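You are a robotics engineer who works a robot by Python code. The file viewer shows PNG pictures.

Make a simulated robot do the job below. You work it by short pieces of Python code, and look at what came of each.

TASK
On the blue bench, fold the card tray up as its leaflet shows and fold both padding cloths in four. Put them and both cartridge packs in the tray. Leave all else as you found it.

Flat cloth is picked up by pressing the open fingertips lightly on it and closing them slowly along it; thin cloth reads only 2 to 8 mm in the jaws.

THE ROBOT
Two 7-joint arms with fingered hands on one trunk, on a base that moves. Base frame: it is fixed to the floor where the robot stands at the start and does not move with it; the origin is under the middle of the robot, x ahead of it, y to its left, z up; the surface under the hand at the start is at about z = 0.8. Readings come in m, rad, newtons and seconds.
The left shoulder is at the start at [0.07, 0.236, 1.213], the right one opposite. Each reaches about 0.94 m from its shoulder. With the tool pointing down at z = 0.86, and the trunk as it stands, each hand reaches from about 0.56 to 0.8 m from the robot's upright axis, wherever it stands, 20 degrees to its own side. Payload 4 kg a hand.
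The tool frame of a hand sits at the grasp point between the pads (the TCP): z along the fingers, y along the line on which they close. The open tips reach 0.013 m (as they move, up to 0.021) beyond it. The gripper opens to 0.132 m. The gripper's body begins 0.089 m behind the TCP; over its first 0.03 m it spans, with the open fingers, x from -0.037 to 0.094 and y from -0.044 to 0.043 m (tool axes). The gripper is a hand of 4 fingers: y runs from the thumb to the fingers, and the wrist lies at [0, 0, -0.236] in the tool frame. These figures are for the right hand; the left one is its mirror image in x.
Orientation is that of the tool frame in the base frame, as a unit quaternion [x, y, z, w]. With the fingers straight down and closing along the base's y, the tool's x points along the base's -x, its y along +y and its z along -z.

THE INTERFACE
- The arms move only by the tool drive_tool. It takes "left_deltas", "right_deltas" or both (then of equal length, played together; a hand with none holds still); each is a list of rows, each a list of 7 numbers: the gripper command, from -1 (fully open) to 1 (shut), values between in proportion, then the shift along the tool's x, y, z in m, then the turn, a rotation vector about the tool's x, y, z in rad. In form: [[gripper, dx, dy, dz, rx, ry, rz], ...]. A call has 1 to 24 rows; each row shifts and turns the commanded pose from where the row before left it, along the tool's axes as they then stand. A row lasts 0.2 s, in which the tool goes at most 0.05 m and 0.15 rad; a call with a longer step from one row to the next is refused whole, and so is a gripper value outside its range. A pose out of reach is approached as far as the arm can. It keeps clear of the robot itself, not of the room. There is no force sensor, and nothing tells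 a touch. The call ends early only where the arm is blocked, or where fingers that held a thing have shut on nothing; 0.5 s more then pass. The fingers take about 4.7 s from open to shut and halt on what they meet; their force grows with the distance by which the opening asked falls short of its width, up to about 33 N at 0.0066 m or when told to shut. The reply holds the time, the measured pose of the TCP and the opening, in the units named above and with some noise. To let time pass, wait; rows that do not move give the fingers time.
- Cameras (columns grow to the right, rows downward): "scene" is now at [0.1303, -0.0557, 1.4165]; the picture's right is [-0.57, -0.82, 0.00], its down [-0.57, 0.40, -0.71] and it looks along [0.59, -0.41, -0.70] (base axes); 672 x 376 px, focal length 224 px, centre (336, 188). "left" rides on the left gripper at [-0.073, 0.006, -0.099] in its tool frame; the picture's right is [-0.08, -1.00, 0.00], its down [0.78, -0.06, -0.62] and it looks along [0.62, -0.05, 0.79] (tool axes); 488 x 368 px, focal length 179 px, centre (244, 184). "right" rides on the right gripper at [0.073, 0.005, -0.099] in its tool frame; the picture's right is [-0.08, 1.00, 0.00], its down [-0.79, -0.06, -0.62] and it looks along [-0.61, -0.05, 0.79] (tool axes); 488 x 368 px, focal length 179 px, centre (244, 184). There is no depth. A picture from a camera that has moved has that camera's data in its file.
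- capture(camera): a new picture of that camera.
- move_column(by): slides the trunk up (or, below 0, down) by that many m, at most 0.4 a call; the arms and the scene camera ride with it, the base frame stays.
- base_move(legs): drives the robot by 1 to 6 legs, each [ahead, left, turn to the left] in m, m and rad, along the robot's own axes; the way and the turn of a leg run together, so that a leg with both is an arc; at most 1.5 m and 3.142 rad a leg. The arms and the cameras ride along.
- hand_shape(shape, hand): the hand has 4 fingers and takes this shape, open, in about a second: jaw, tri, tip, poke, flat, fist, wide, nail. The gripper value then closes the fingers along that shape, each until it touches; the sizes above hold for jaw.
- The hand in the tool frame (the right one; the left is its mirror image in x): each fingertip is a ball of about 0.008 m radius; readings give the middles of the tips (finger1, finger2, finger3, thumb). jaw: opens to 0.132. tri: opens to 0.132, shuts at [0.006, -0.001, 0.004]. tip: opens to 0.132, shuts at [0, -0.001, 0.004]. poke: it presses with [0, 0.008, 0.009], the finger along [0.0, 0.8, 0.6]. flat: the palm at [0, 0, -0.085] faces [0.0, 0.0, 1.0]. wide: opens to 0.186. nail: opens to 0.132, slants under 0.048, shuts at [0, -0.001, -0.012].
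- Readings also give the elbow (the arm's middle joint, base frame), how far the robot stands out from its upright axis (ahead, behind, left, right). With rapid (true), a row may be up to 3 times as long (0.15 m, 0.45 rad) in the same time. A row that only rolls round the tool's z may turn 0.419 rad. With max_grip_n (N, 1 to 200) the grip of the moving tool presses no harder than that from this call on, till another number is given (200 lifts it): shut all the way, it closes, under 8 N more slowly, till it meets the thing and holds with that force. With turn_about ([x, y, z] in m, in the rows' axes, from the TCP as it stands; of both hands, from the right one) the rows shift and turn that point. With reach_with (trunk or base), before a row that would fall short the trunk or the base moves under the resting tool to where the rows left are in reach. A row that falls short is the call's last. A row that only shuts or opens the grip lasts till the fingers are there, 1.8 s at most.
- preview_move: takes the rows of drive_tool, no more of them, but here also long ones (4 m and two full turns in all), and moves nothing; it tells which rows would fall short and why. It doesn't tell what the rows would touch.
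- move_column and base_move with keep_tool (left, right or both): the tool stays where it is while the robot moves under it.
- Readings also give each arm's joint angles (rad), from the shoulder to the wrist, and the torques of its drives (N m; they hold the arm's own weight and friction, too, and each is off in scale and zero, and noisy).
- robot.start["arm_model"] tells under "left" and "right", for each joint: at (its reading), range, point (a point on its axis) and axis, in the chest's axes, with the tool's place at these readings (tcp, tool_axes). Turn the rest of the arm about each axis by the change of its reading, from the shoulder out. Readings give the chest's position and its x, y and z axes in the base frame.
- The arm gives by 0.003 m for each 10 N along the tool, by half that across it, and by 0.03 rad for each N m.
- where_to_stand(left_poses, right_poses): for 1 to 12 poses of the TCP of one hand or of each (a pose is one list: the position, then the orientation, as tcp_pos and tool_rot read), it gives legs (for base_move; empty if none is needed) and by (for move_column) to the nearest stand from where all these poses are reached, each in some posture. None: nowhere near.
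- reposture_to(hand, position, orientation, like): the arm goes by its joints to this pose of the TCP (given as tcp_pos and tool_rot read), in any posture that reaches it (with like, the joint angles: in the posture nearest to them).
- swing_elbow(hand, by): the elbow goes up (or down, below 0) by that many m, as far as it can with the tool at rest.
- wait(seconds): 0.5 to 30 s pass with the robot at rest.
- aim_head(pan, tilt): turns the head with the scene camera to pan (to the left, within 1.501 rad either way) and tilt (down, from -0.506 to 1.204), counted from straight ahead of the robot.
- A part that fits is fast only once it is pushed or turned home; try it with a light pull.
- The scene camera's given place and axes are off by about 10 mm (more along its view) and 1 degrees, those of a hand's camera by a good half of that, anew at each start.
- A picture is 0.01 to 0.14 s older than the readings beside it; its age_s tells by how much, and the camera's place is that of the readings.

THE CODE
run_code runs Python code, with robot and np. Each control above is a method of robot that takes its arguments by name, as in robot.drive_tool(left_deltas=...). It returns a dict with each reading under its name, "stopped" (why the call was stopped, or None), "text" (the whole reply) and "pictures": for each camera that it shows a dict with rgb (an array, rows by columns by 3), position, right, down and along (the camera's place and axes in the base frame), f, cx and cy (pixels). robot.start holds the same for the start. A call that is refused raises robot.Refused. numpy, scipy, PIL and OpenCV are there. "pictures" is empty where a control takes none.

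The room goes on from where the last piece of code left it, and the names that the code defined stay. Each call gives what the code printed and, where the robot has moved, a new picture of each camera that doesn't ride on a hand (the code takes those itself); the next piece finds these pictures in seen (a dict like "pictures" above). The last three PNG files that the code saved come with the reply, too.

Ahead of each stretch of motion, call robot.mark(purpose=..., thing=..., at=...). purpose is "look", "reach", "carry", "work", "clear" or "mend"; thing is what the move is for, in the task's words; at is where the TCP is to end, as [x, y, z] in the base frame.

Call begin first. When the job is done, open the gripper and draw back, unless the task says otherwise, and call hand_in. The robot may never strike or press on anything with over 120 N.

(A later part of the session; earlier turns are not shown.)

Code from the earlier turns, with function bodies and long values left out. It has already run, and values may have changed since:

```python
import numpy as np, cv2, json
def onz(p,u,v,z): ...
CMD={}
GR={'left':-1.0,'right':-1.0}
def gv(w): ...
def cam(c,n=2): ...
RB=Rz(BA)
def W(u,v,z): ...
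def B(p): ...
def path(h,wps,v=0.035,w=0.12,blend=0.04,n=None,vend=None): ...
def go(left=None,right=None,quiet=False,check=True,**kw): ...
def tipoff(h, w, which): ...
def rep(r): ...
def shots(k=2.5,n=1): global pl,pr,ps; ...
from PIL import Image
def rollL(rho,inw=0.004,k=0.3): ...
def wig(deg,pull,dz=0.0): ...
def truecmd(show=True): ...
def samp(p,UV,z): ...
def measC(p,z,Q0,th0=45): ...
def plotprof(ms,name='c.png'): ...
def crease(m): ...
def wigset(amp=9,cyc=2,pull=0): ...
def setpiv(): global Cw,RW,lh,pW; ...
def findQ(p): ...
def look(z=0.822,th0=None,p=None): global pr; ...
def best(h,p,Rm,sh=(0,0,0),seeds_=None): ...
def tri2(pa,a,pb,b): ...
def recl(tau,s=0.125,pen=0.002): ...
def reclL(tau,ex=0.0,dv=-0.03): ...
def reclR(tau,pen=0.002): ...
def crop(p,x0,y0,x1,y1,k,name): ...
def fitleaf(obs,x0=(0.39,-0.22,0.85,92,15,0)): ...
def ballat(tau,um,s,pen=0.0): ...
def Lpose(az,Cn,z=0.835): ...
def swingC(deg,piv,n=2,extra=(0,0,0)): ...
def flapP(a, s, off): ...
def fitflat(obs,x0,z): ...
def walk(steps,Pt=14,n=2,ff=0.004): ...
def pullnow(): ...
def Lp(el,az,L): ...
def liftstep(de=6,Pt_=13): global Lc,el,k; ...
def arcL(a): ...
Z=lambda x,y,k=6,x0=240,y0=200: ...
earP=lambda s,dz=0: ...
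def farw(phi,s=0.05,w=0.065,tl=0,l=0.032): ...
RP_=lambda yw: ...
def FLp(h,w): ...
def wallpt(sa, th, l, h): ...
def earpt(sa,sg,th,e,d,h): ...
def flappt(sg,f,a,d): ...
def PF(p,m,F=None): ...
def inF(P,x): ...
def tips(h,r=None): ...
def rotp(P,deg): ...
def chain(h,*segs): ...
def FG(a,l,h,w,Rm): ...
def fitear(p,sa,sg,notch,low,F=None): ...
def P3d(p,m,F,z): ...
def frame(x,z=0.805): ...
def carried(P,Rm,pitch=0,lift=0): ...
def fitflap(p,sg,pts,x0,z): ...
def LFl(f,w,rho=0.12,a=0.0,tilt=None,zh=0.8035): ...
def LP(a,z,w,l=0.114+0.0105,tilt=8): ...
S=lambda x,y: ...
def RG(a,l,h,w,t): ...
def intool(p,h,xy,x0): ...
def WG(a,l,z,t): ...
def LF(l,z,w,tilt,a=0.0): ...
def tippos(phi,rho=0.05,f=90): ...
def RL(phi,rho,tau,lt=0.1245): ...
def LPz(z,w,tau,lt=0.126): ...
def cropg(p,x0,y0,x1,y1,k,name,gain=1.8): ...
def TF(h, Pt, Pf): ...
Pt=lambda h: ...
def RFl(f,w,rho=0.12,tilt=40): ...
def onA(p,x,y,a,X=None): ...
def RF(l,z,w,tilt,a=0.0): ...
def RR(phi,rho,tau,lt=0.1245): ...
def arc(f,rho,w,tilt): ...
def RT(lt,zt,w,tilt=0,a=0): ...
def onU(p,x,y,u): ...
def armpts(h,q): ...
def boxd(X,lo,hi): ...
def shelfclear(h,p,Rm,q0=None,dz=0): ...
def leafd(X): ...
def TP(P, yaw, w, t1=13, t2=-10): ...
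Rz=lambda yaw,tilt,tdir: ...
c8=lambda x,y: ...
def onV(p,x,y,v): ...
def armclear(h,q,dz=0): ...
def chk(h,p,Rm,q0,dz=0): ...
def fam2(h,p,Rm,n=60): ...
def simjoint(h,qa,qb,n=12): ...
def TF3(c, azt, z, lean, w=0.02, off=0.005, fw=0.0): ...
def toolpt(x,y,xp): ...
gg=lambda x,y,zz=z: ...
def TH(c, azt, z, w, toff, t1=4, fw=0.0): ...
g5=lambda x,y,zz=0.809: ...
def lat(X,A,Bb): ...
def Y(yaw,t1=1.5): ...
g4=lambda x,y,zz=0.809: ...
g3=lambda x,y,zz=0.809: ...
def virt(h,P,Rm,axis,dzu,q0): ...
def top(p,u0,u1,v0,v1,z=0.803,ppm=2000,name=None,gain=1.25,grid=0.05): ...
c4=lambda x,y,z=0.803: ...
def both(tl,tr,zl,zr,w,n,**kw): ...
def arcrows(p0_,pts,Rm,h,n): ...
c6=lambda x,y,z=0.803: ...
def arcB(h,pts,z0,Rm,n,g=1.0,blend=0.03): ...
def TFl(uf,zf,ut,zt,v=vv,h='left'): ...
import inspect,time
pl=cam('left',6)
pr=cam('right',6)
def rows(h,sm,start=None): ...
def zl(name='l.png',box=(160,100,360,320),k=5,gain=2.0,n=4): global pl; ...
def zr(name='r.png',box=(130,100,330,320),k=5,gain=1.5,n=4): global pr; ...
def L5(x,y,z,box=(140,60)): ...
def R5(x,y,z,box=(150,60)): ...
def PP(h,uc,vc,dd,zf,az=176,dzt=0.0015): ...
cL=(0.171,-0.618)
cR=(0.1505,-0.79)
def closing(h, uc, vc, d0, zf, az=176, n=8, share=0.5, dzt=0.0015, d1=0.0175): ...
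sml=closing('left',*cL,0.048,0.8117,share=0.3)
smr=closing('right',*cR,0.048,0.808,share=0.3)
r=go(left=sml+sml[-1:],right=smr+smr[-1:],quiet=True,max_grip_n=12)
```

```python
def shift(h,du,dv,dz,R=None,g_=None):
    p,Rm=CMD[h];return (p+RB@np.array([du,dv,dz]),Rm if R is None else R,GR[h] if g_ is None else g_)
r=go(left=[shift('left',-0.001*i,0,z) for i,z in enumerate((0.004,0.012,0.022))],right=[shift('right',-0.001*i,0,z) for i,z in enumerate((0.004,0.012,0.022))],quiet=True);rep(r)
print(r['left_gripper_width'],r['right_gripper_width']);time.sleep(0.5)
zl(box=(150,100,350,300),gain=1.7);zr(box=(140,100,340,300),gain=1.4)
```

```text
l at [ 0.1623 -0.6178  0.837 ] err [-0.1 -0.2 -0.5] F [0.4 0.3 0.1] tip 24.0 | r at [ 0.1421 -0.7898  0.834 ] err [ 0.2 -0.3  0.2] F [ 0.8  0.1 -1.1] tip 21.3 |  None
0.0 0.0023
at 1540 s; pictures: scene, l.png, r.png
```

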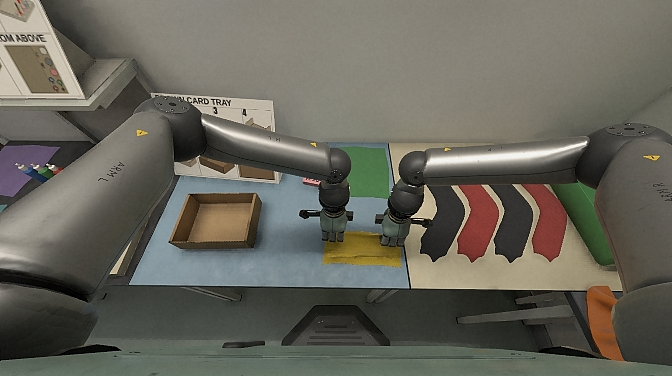

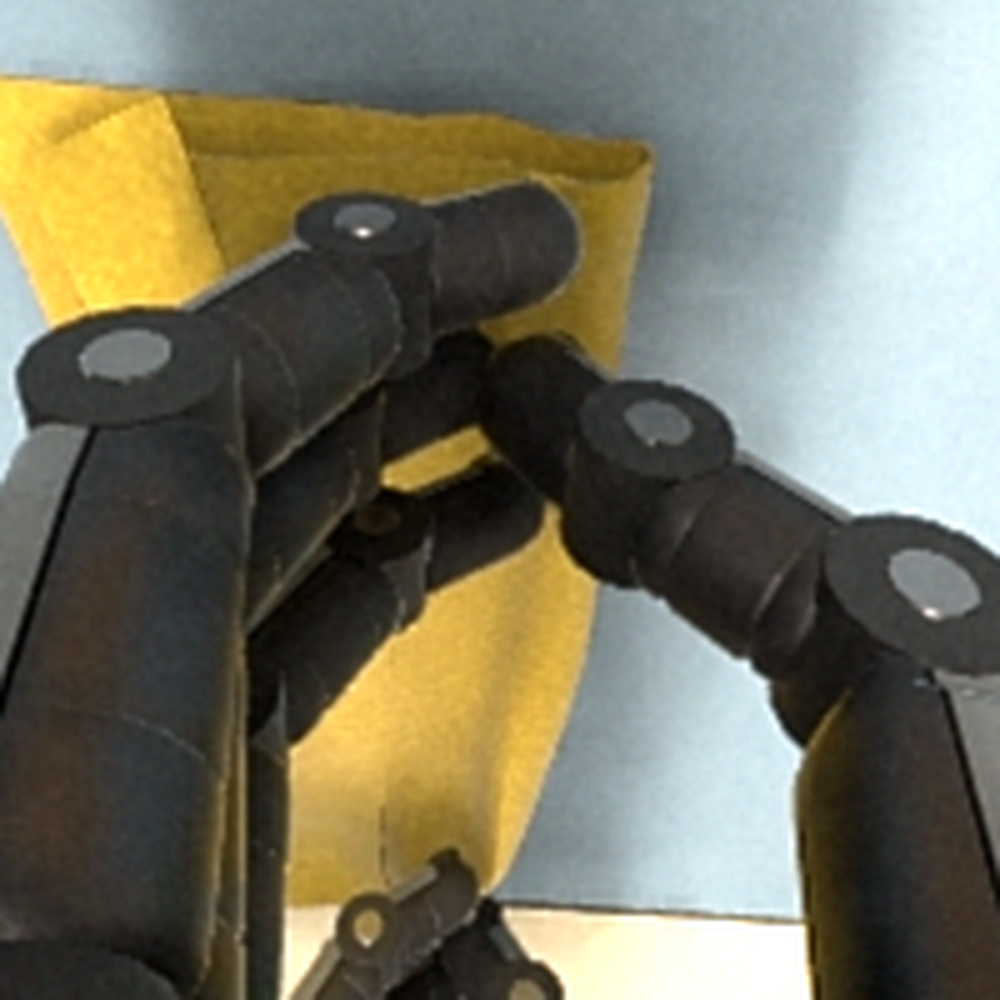

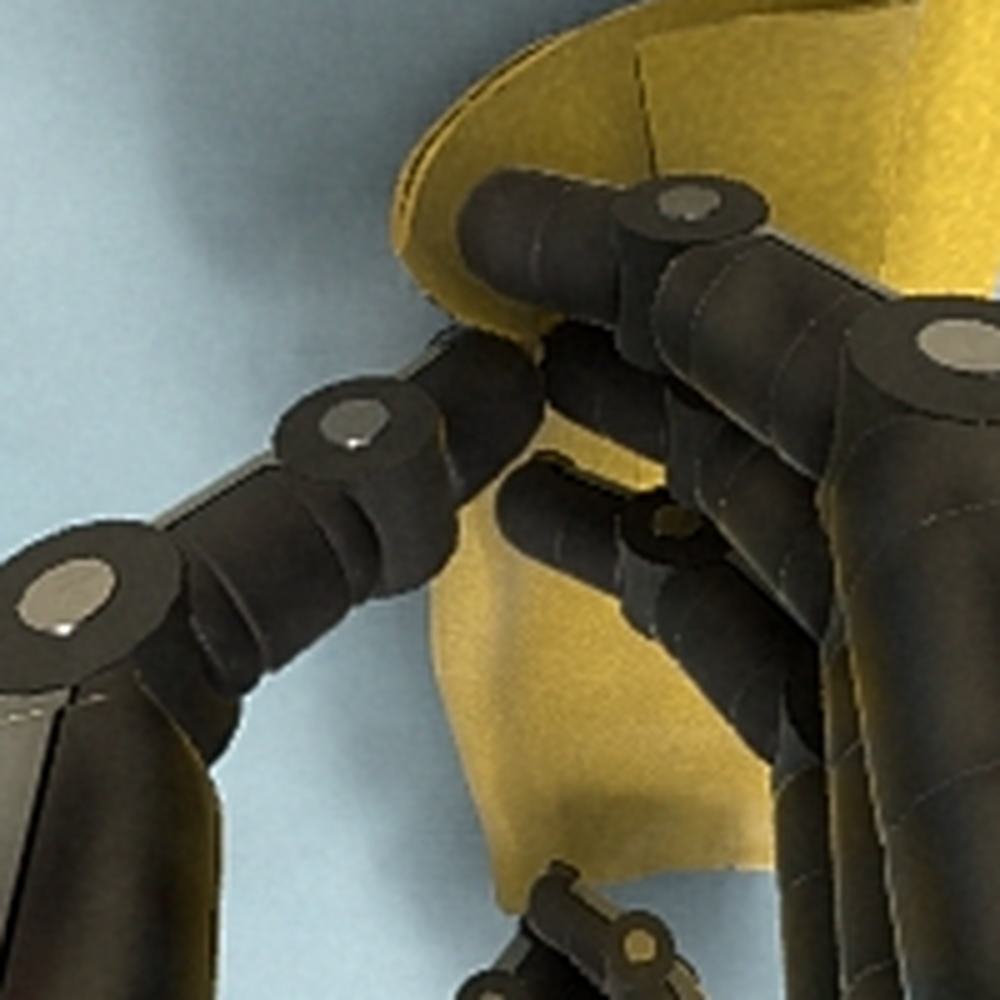

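```python
a_=top(pl,0.05,0.22,-0.72,-0.55,0.807,5000,'t.png',gain=1.6,grid=0.02)
print(L5(652,150,.809,(150,100)),L5(628,330,.812,(150,100)),L5(165,97,.808,(150,100)),L5(220,290,.808,(150,100)))
```

```text
[ 0.1814 -0.5907  0.809 ] [ 0.1803 -0.6193  0.812 ] [ 0.1106 -0.5838  0.808 ] [ 0.1127 -0.6157  0.808 ]
at 1540 s; pictures: t.png
```

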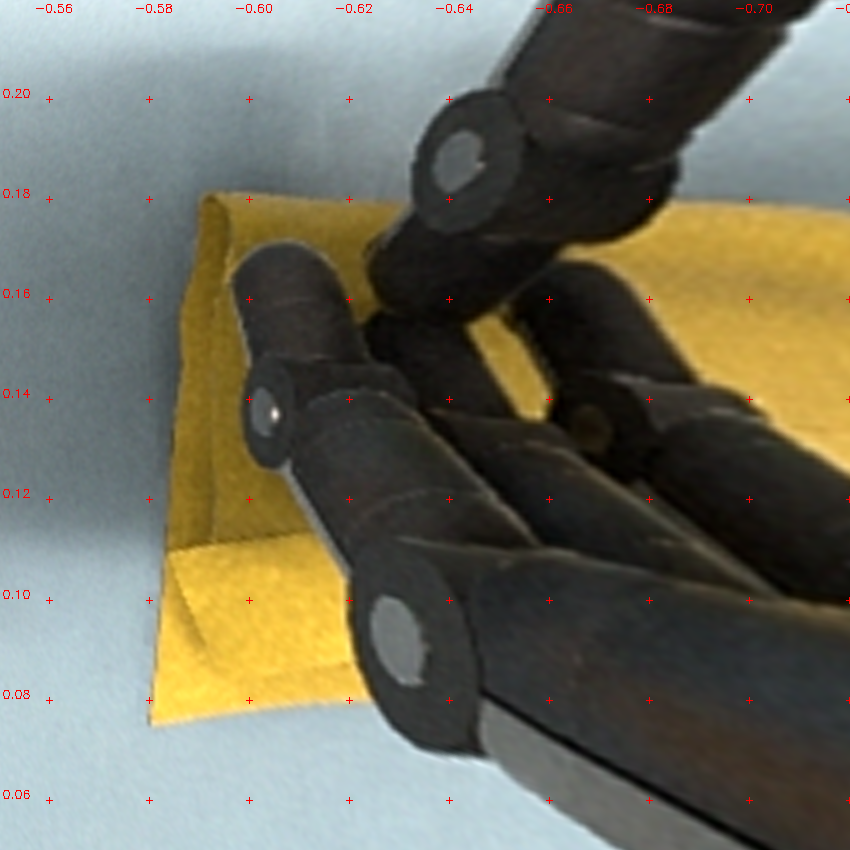

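```python
robot.mark(purpose='mend',thing='yellow padding cloth',at=list(W(0.15,-0.622,0.816)))
cL=(0.150,-0.622)
sml=path('left',[PP('left',*cL,0.048,0.826,178)],n=6)+[PP('left',*cL,0.048,z,178) for z in (0.819,0.814,0.8115,0.8115)]
r=go(left=sml,quiet=True);rep(r)
zl('l0.png',box=(150,100,350,300),gain=1.7,n=2)
sml=closing('left',*cL,0.048,0.8115,az=178,share=0.5)
r=go(left=sml+sml[-1:],quiet=True,max_grip_n=12);rep(r)
time.sleep(0.5);print(r['left_gripper_width'],np.round(r['left_fingertips'],4))
zl(box=(150,100,350,300),gain=1.7)
```

```text
l at [ 0.1502 -0.6236  0.8176] err [ 0.7 -1.6  2.3] F [1.1 1.  5.6] tip 2.7 | r at [ 0.142  -0.7896  0.8339] err [ 0.1 -0.1  0.1] F [0.5 0.1 0.1] tip 21.3 |  None
l at [ 0.1494 -0.6233  0.8163] err [-0.1 -1.3  1. ] F [-0.3  0.4  3.4] tip 18.6 | r at [ 0.1421 -0.7903  0.8337] err [ 0.2 -0.8 -0.1] F [ 0.7  0.3 -2. ] tip 21.3 |  None
0.0073 [[-0.0228  0.007   0.0032]
 [-0.0001  0.0103  0.0046]
 [ 0.023   0.007   0.004 ]
 [-0.0003 -0.0068  0.0014]]
at 1545 s; pictures: scene, l0.png, l.png
```

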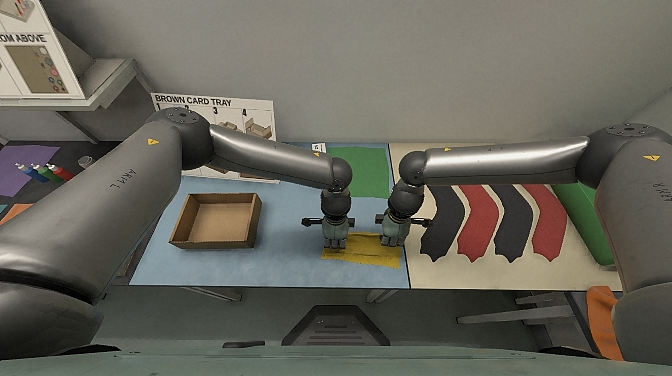

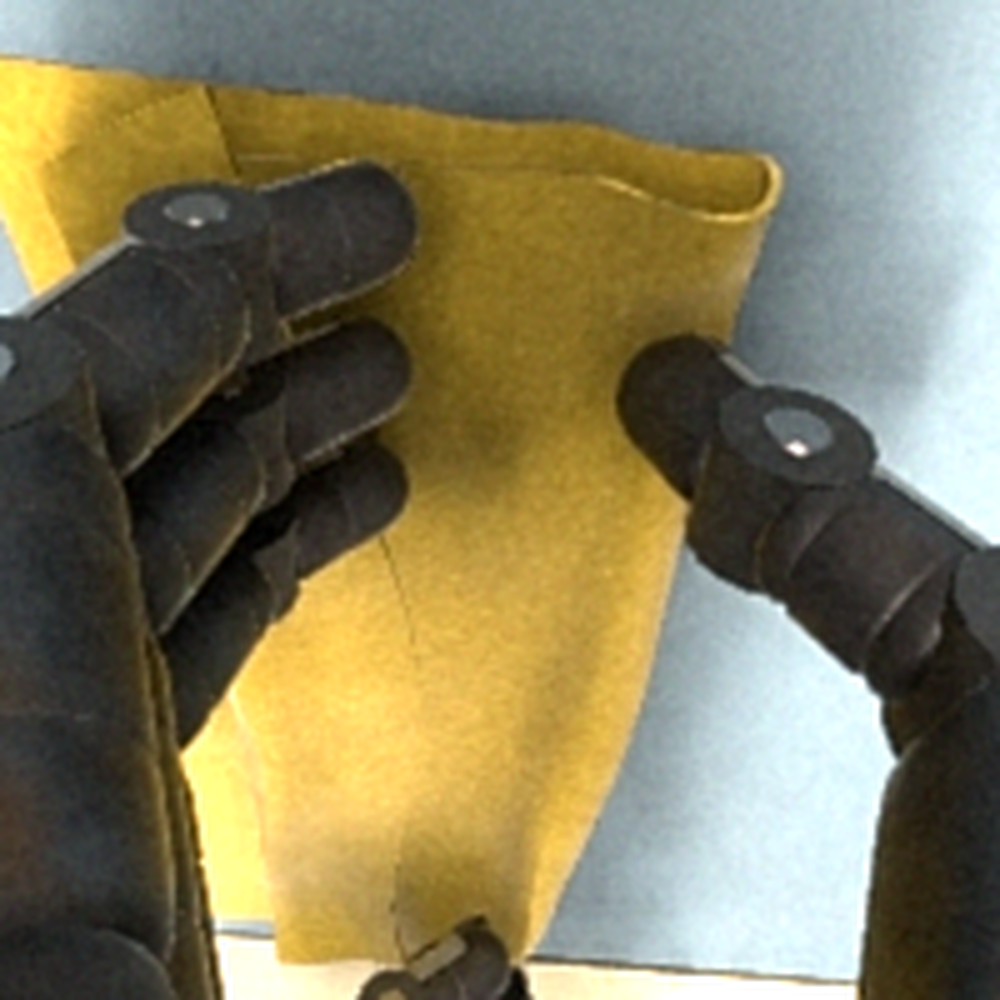

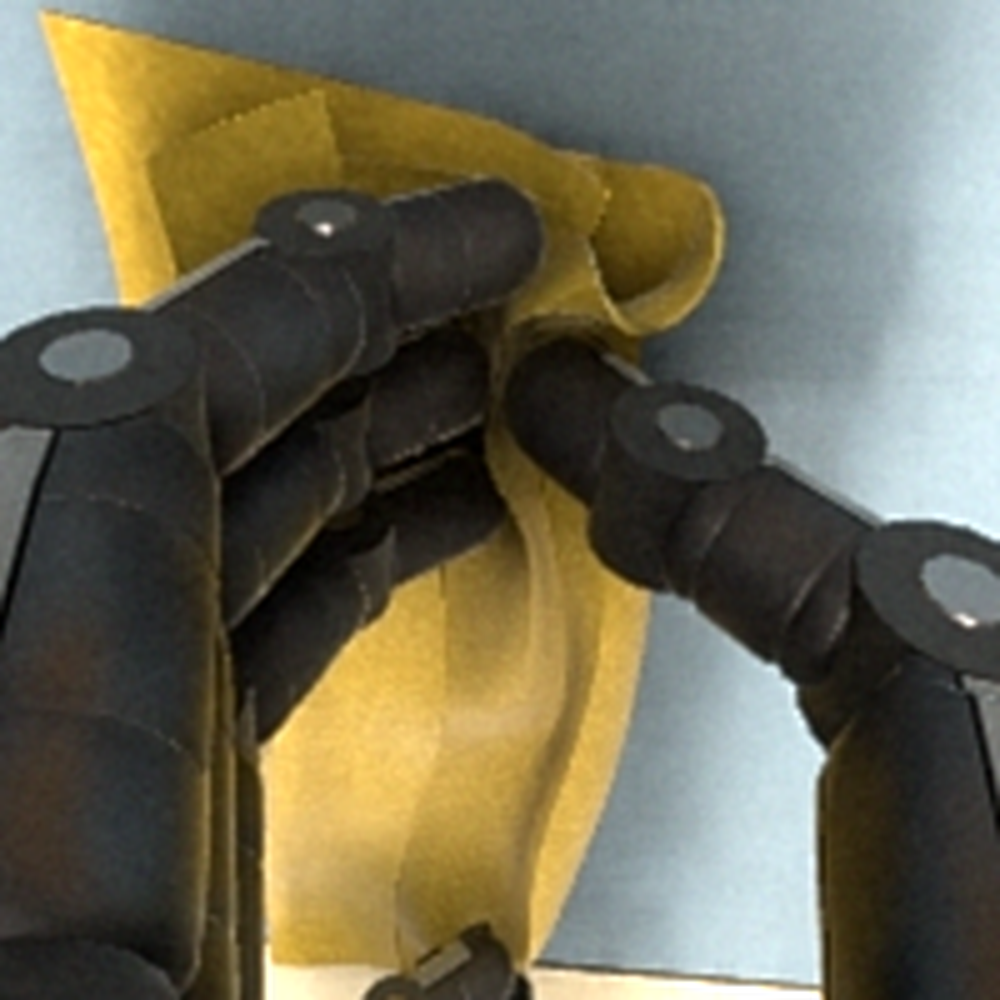

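```python
robot.mark(purpose='mend',thing='yellow padding cloth',at=list(W(0.115,-0.79,0.935)))
RL_=CMD['left'][1];RR_=CMD['right'][1]
sml=path('left',[(W(0.146,-0.622,0.835),RL_,1),(W(0.122,-0.621,0.917),RL_,1)],v=0.015,blend=0.02,n=9)
smr=path('right',[(W(0.138,-0.7895,0.853),RR_,1),(W(0.112,-0.7895,0.935),RR_,1)],v=0.015,blend=0.02,n=9)
r=go(left=sml,right=smr,quiet=True);rep(r)
print(r['left_gripper_width'],r['right_gripper_width']);time.sleep(1.5)
shots(n=3)
ps=cam('scene',4);crop(ps,290,190,430,300,7,'s.png')
```

```text
l at [ 0.1225 -0.622   0.9169] err [ 0.5 -1.  -0.1] F [-0.1  0.4  2.7] tip 21.6 | r at [ 0.113  -0.7899  0.9347] err [ 1.  -0.4 -0.3] F [-0.5  0.2  3. ] tip 21.3 |  None
0.0023 0.0021
at 1548 s; pictures: scene, r.png, l.png, s.png
```

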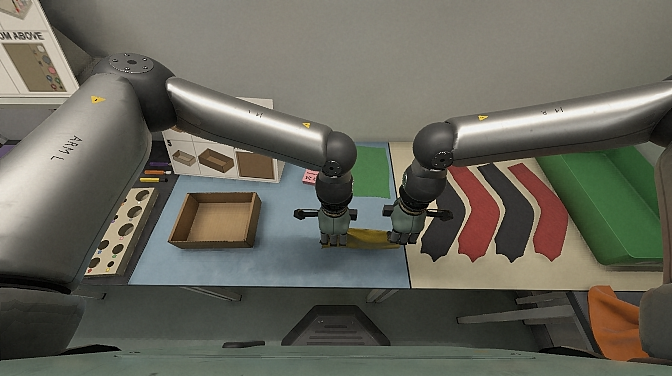

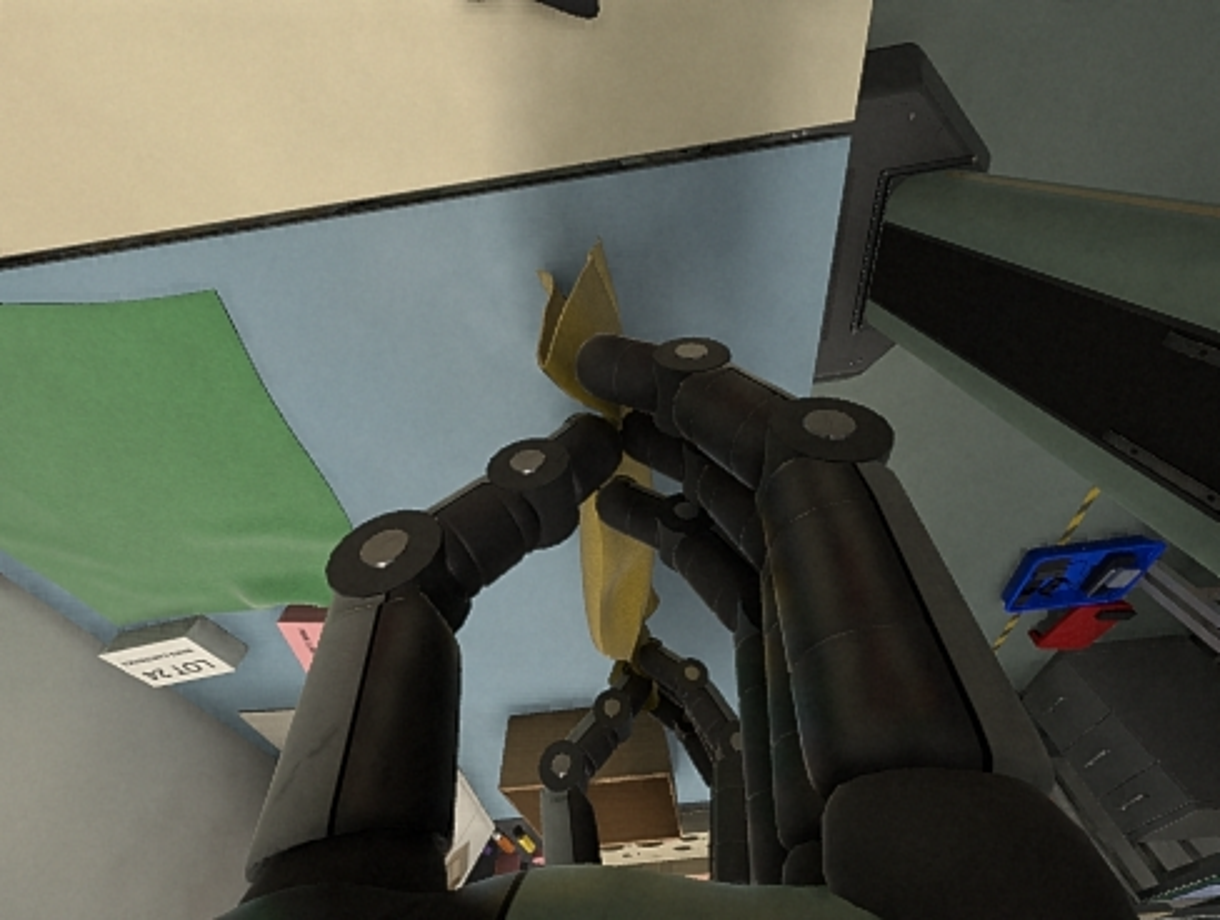

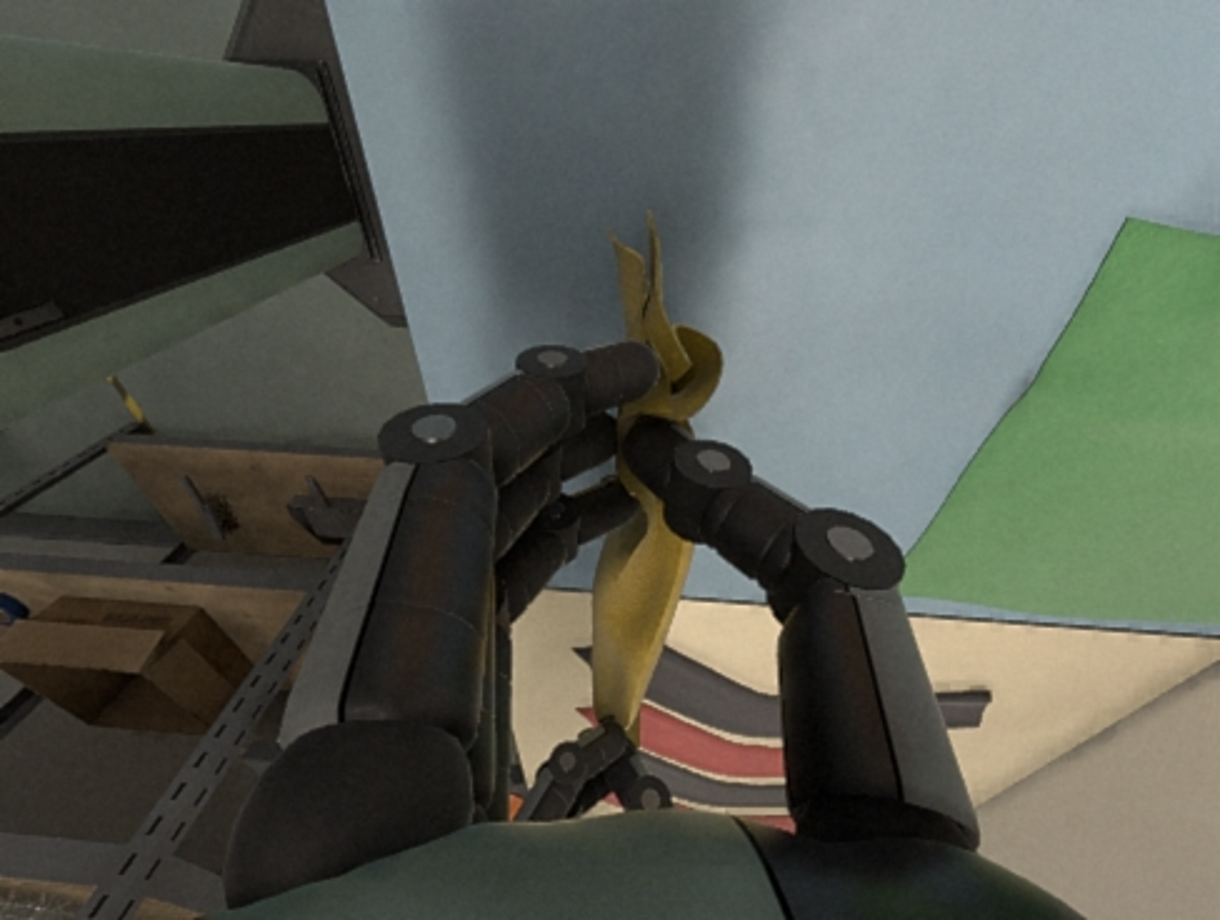

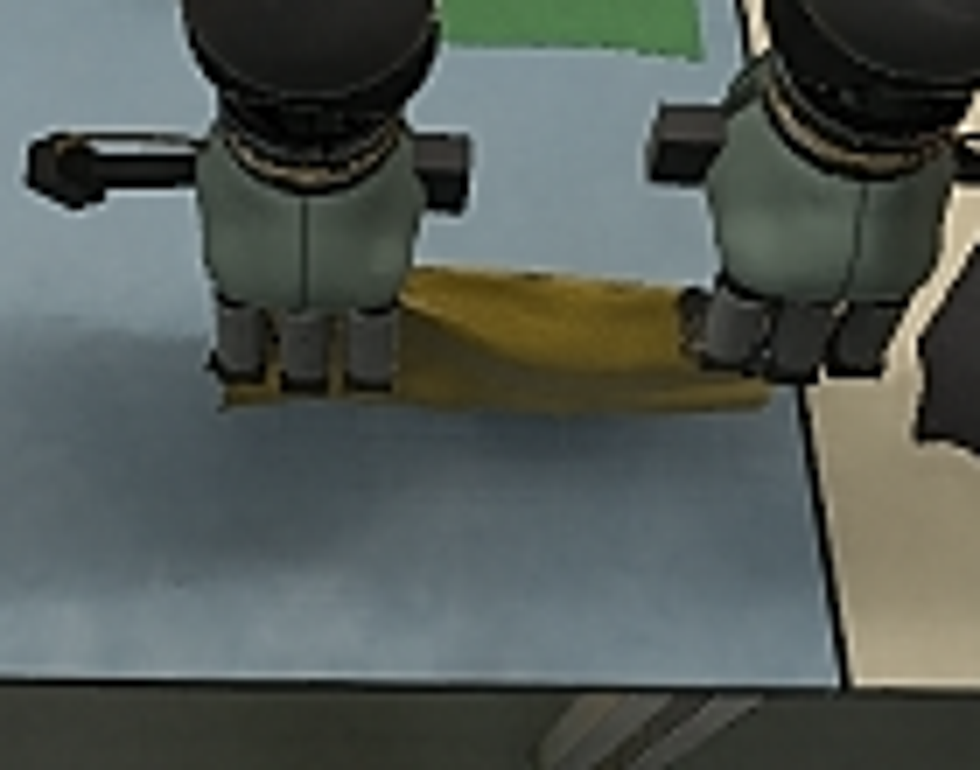

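```python
robot.mark(purpose='carry',thing='yellow padding cloth',at=list(W(0.215,-0.775,0.816)))
sml=path('left',[(W(0.135,-0.612,0.895),RL_,1),(W(0.185,-0.607,0.835),RL_,1),(W(0.203,-0.606,0.819),RL_,1)],v=0.012,blend=0.02,n=13)
smr=path('right',[(W(0.128,-0.7805,0.912),RR_,1),(W(0.195,-0.775,0.838),RR_,1),(W(0.218,-0.774,0.819),RR_,1)],v=0.012,blend=0.02,n=13)
r=go(left=sml,right=smr,quiet=True);rep(r)
print(r['left_gripper_width'],r['right_gripper_width']);time.sleep(0.7)
shots(n=3)
ps=cam('scene',4);crop(ps,290,190,430,300,7,'s.png')
print(r["left joints allow a turn about the tool's z of"],r["right joints allow a turn about the tool's z of"])
```

```text
l at [ 0.2027 -0.6067  0.8197] err [-0.3 -0.7  0.7] F [-0.5  0.1  0.1] tip 23.9 | r at [ 0.2182 -0.7741  0.8188] err [ 0.2 -0.1 -0.2] F [-1.3  1.2 -4.6] tip 21.3 |  None
0.0 0.0021
[2.967, -3.491] [3.491, -2.793]
at 1551 s; pictures: scene, r.png, l.png, s.png
```

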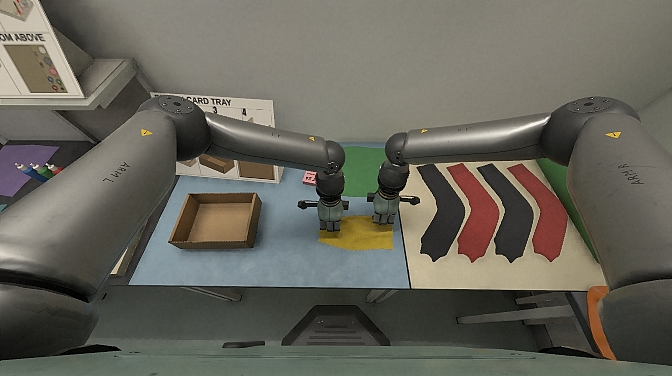

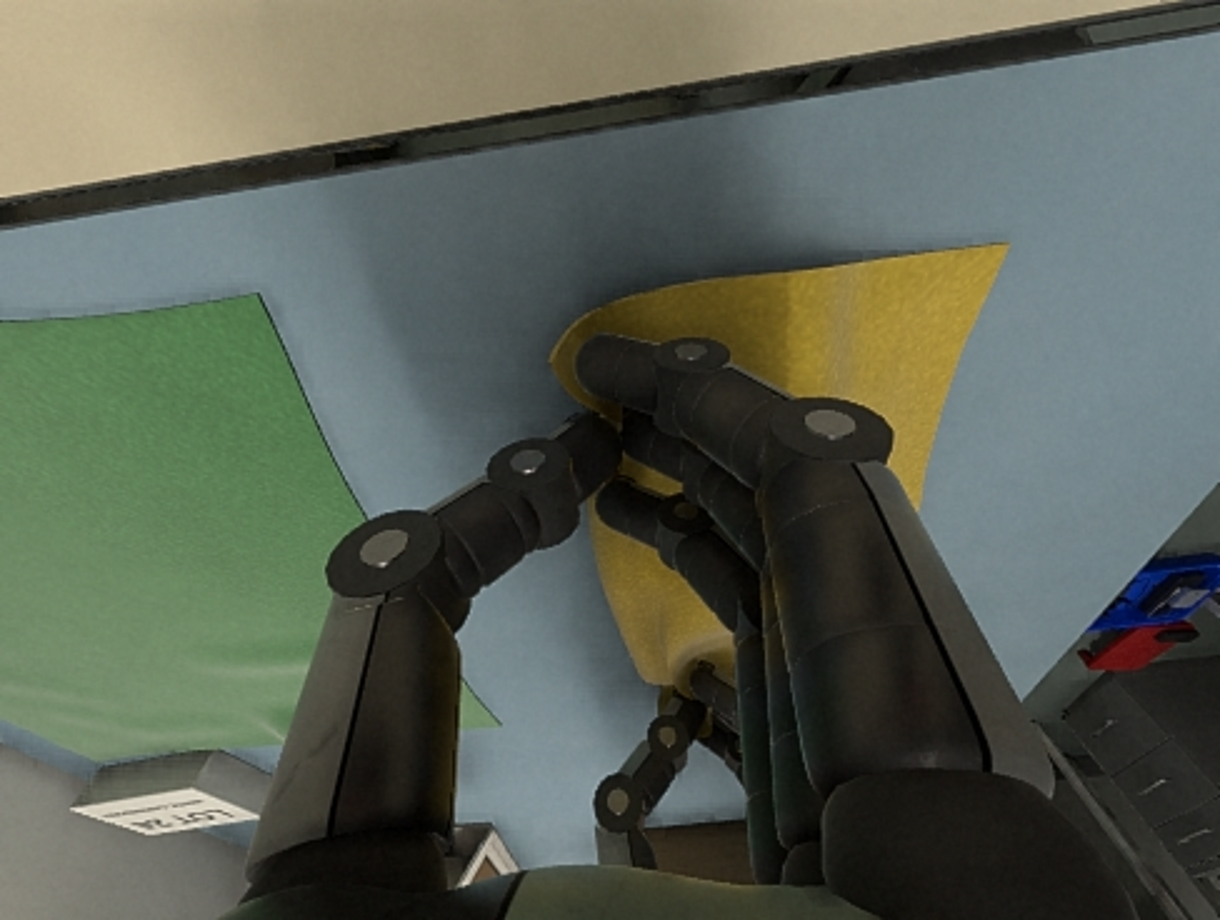

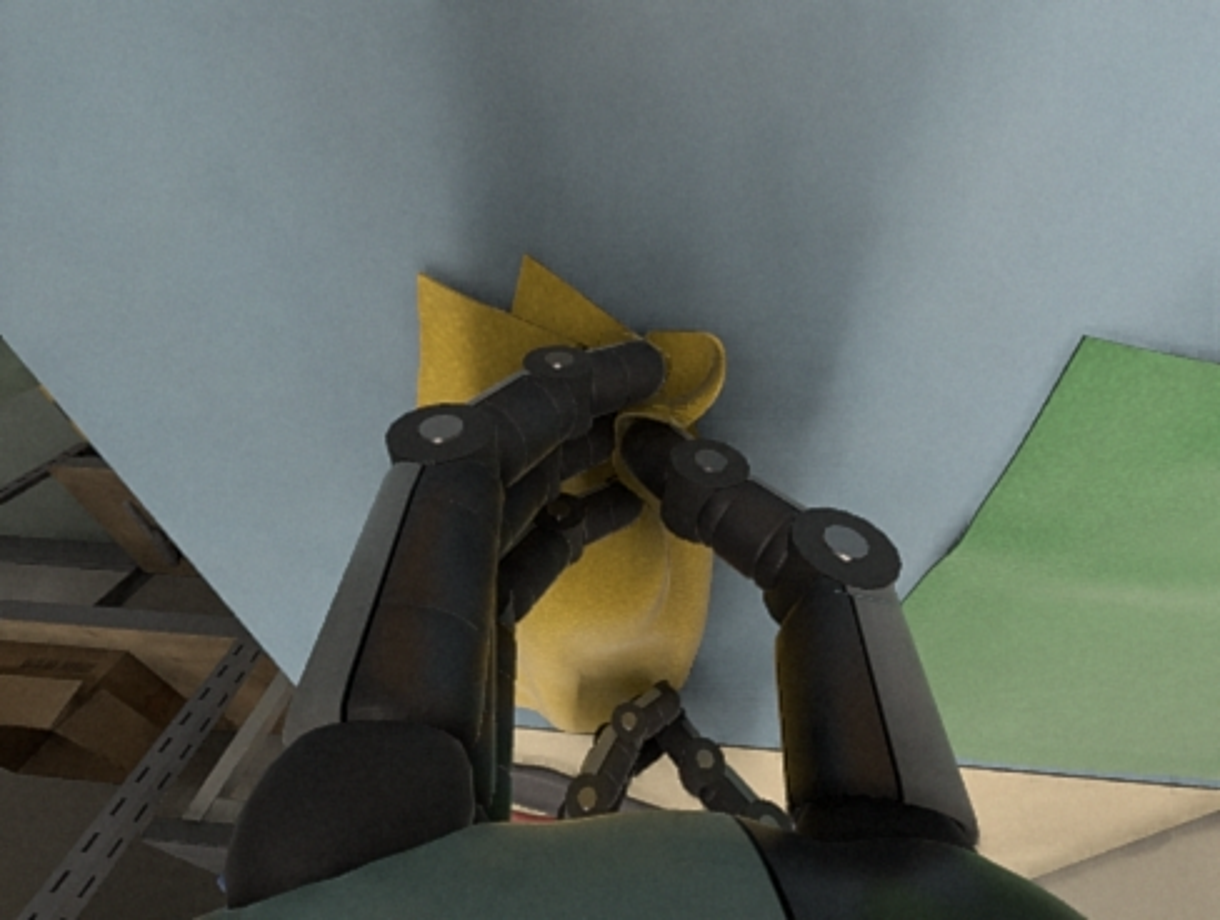

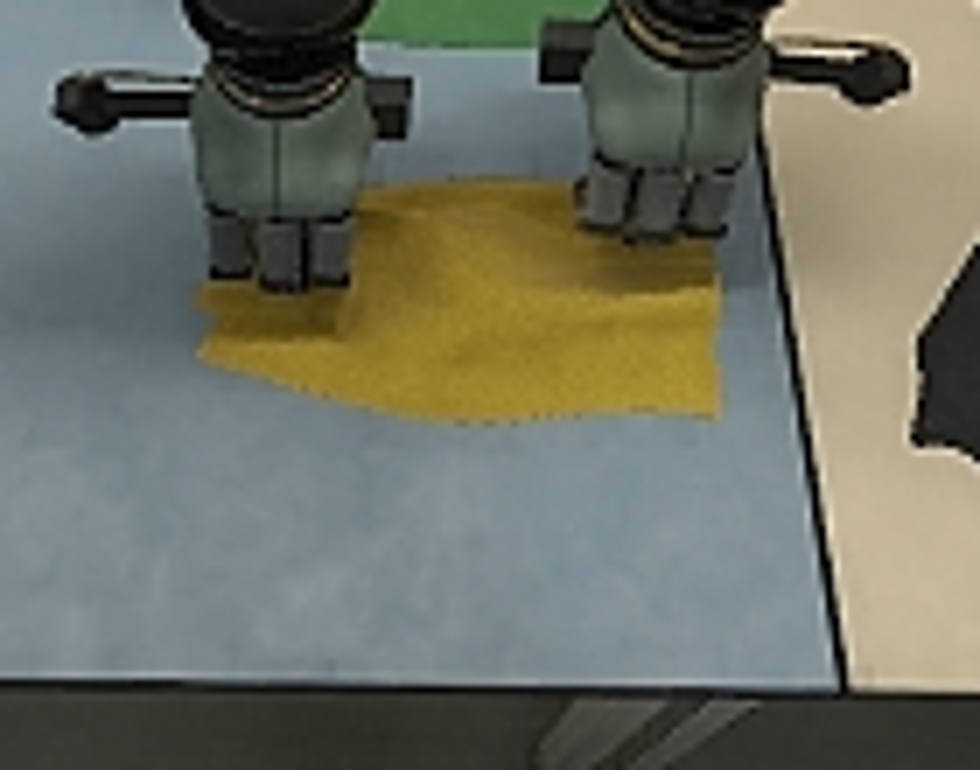

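```python
zr(box=(210,80,420,200),k=6,gain=1.6,n=8);zl(box=(150,85,310,195),k=7,gain=2,n=8)
top(pr,0.05,0.26,-0.85,-0.55,0.803,4000,'t.png',gain=1.5)
```

```text
at 1551 s; pictures: r.png, l.png, t.png
```

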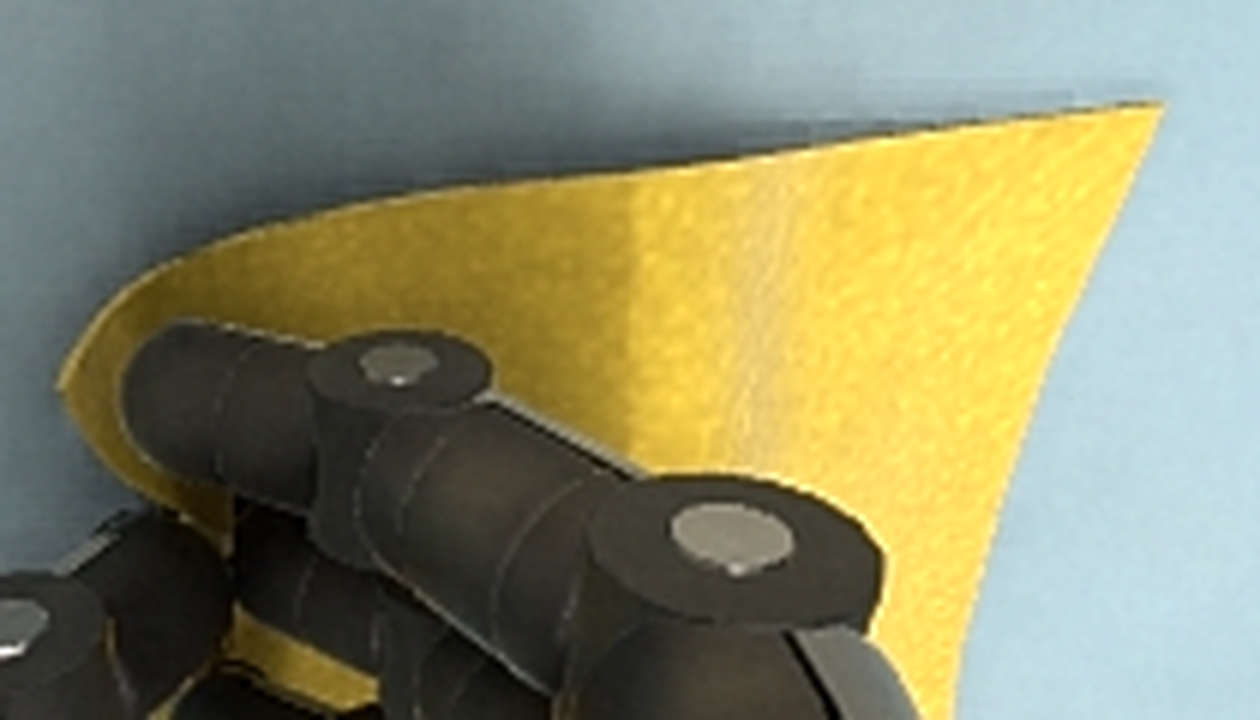

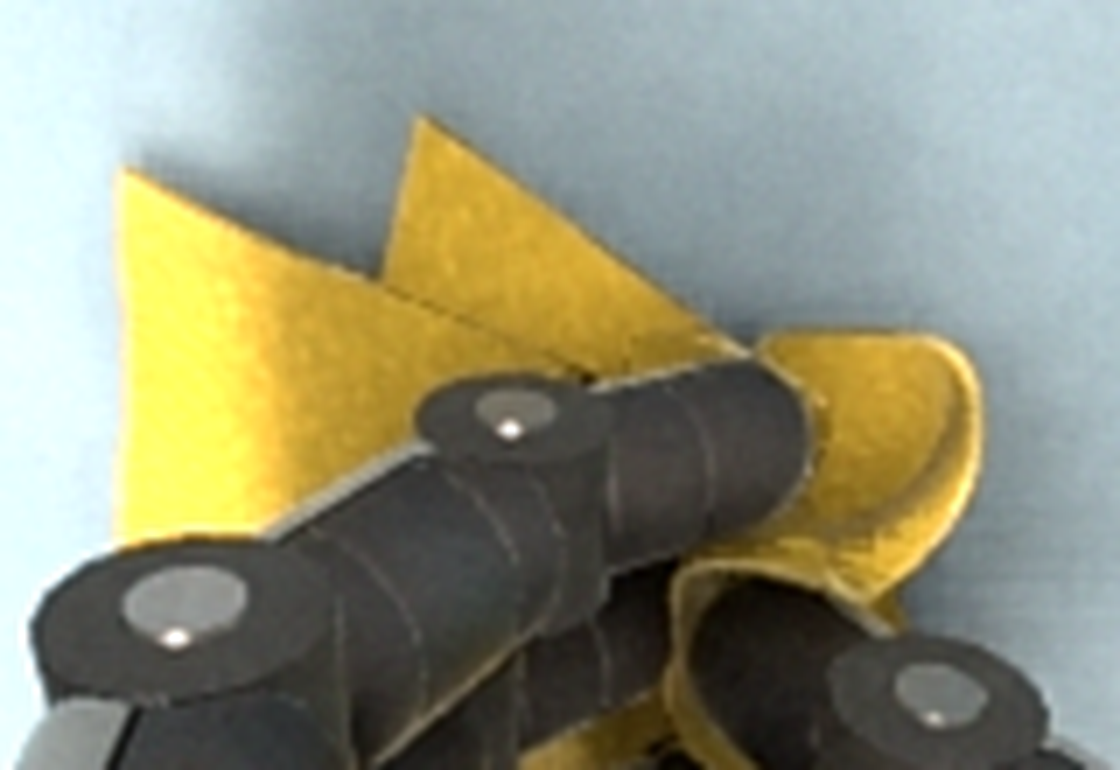

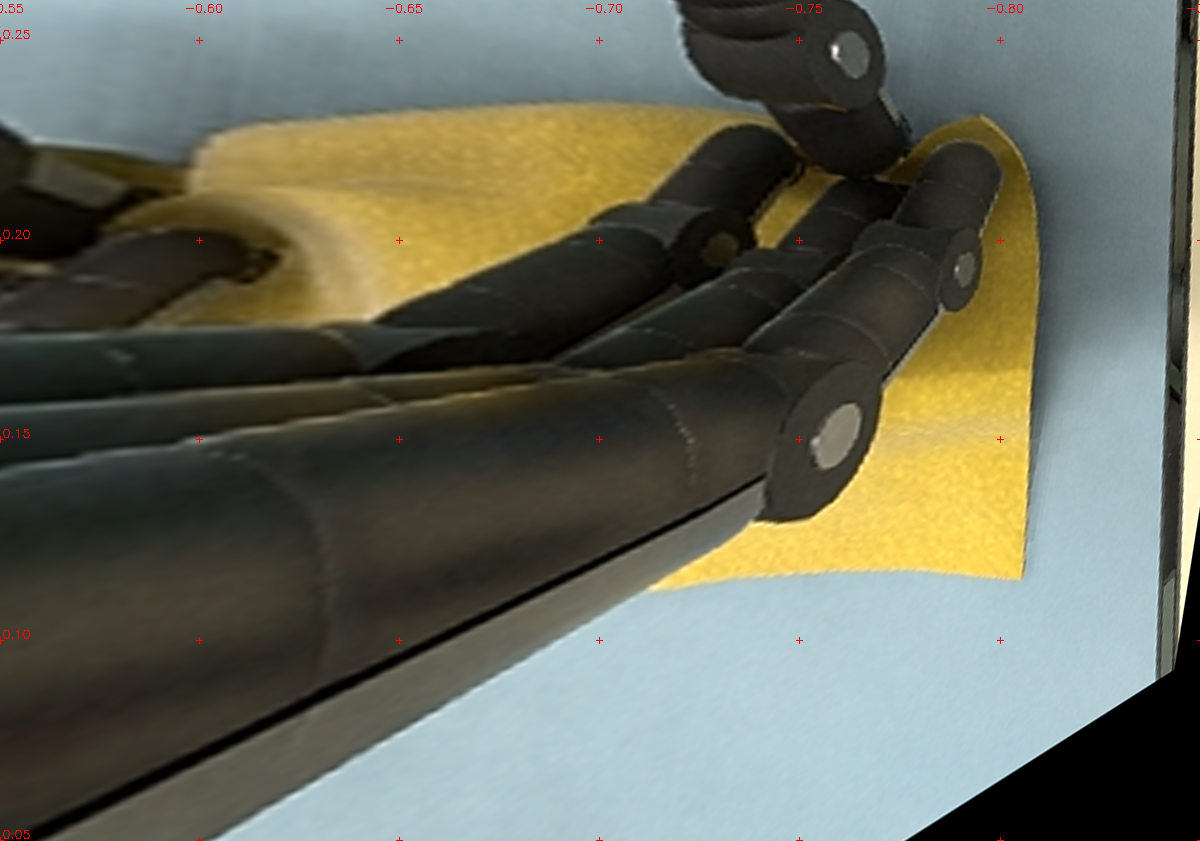

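```python
zl(box=(190,210,300,305),k=10,gain=1.5,n=12)
ps=cam('scene',16)
im=np.asarray(ps['rgb'],float)[208:256,312:402];im=np.clip((im-40)*2.2,0,255).astype(np.uint8)
Image.fromarray(im).resize((90*13,48*13),Image.LANCZOS).save('s.png')
print([np.round(B(onz(pl,150+x/7,85+y/7,0.806)),4) for x,y in ((120,168),(420,118),(380,278),(118,540),(980,400))])
```

```text
[array([ 0.1474, -0.5632,  0.806 ]), array([ 0.1749, -0.5582,  0.806 ]), array([ 0.1697, -0.5722,  0.806 ]), array([ 0.1373, -0.6021,  0.806 ]), array([ 0.2263, -0.5816,  0.806 ])]
at 1551 s; pictures: l.png, s.png
```

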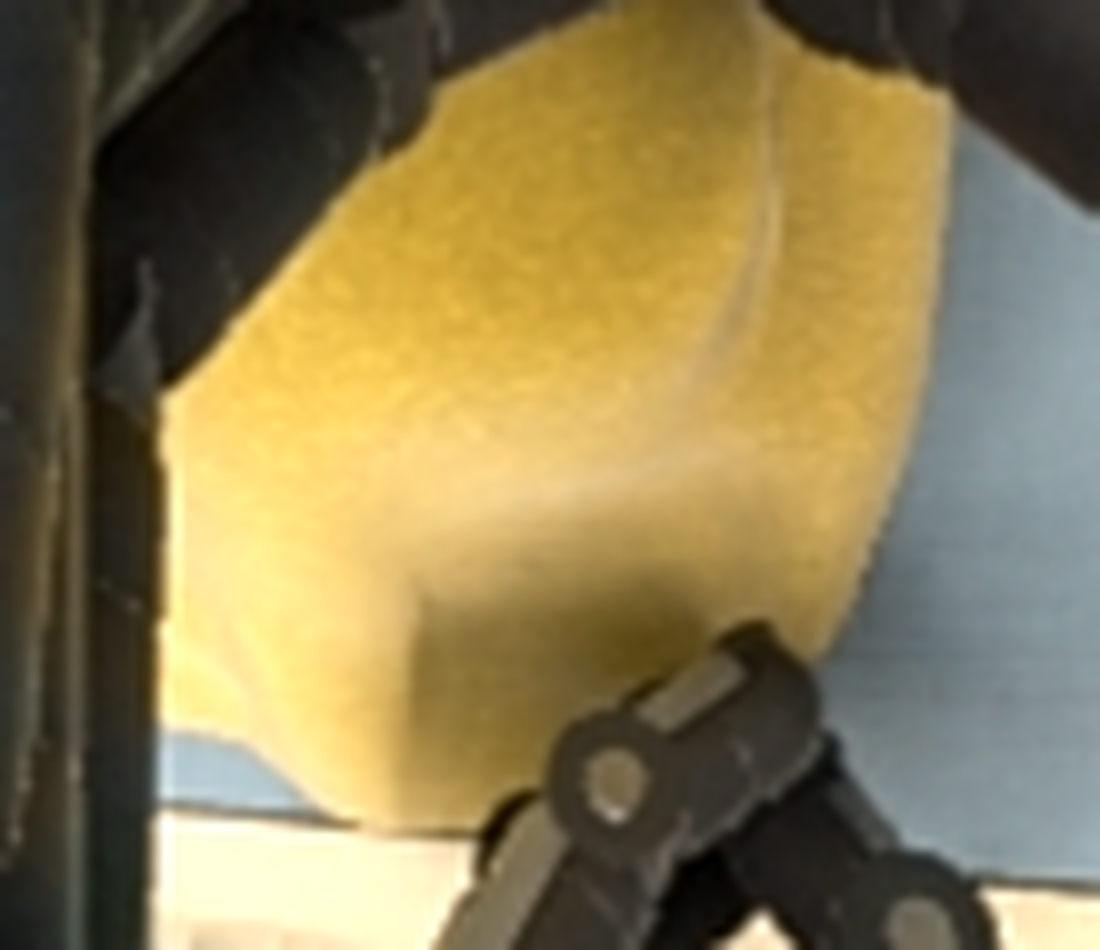

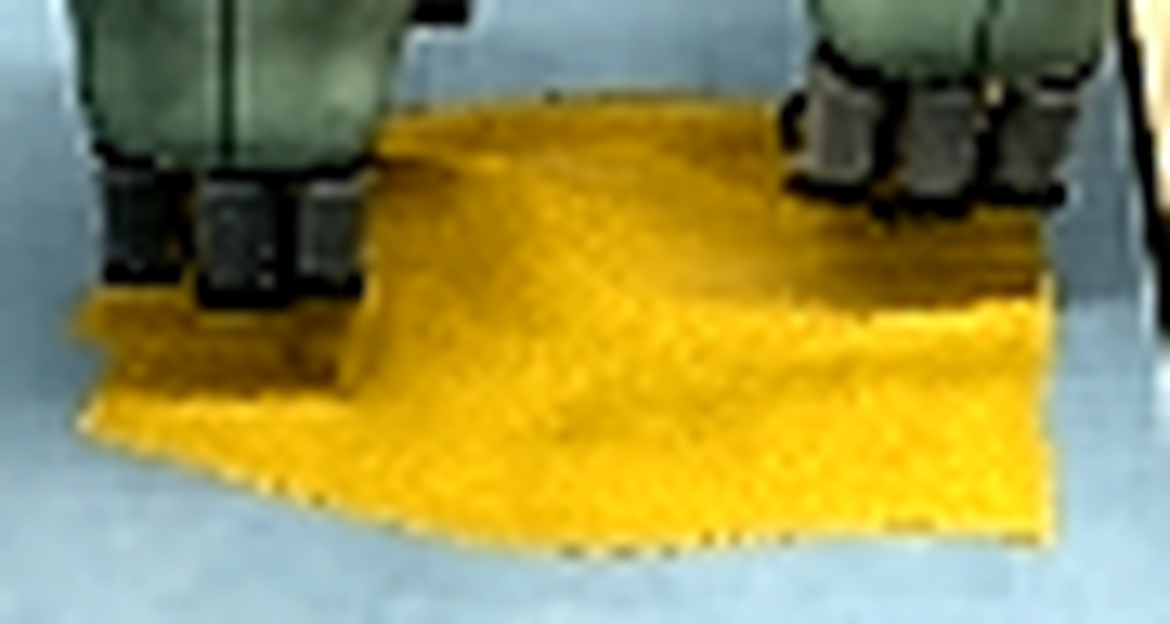

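```python
robot.mark(purpose='mend',thing='yellow padding cloth',at=list(W(0.125,-0.774,0.94)))
sml=path('left',[(W(0.185,-0.607,0.85),RL_,1),(W(0.125,-0.608,0.915),RL_,1)],v=0.015,blend=0.03,n=11)
smr=path('right',[(W(0.195,-0.774,0.865),RR_,1),(W(0.128,-0.773,0.94),RR_,1)],v=0.015,blend=0.03,n=11)
r=go(left=sml,right=smr,quiet=True);rep(r)
print(r['left_gripper_width'],r['right_gripper_width']);time.sleep(1.5)
zr(box=(180,70,300,190),k=8,gain=1.6,n=4);zl(box=(200,60,320,180),k=8,gain=2,n=4)
ps=cam('scene',4);crop(ps,290,190,430,300,7,'s.png')
```

```text
l at [ 0.1254 -0.6087  0.9152] err [ 0.4 -0.7  0.2] F [0.4 0.2 1.7] tip 23.9 | r at [ 0.1284 -0.7738  0.9406] err [ 0.4 -0.8  0.6] F [-0.1  0.1 -1.2] tip 21.3 |  None
0.0 0.0021
at 1554 s; pictures: scene, r.png, l.png, s.png
```

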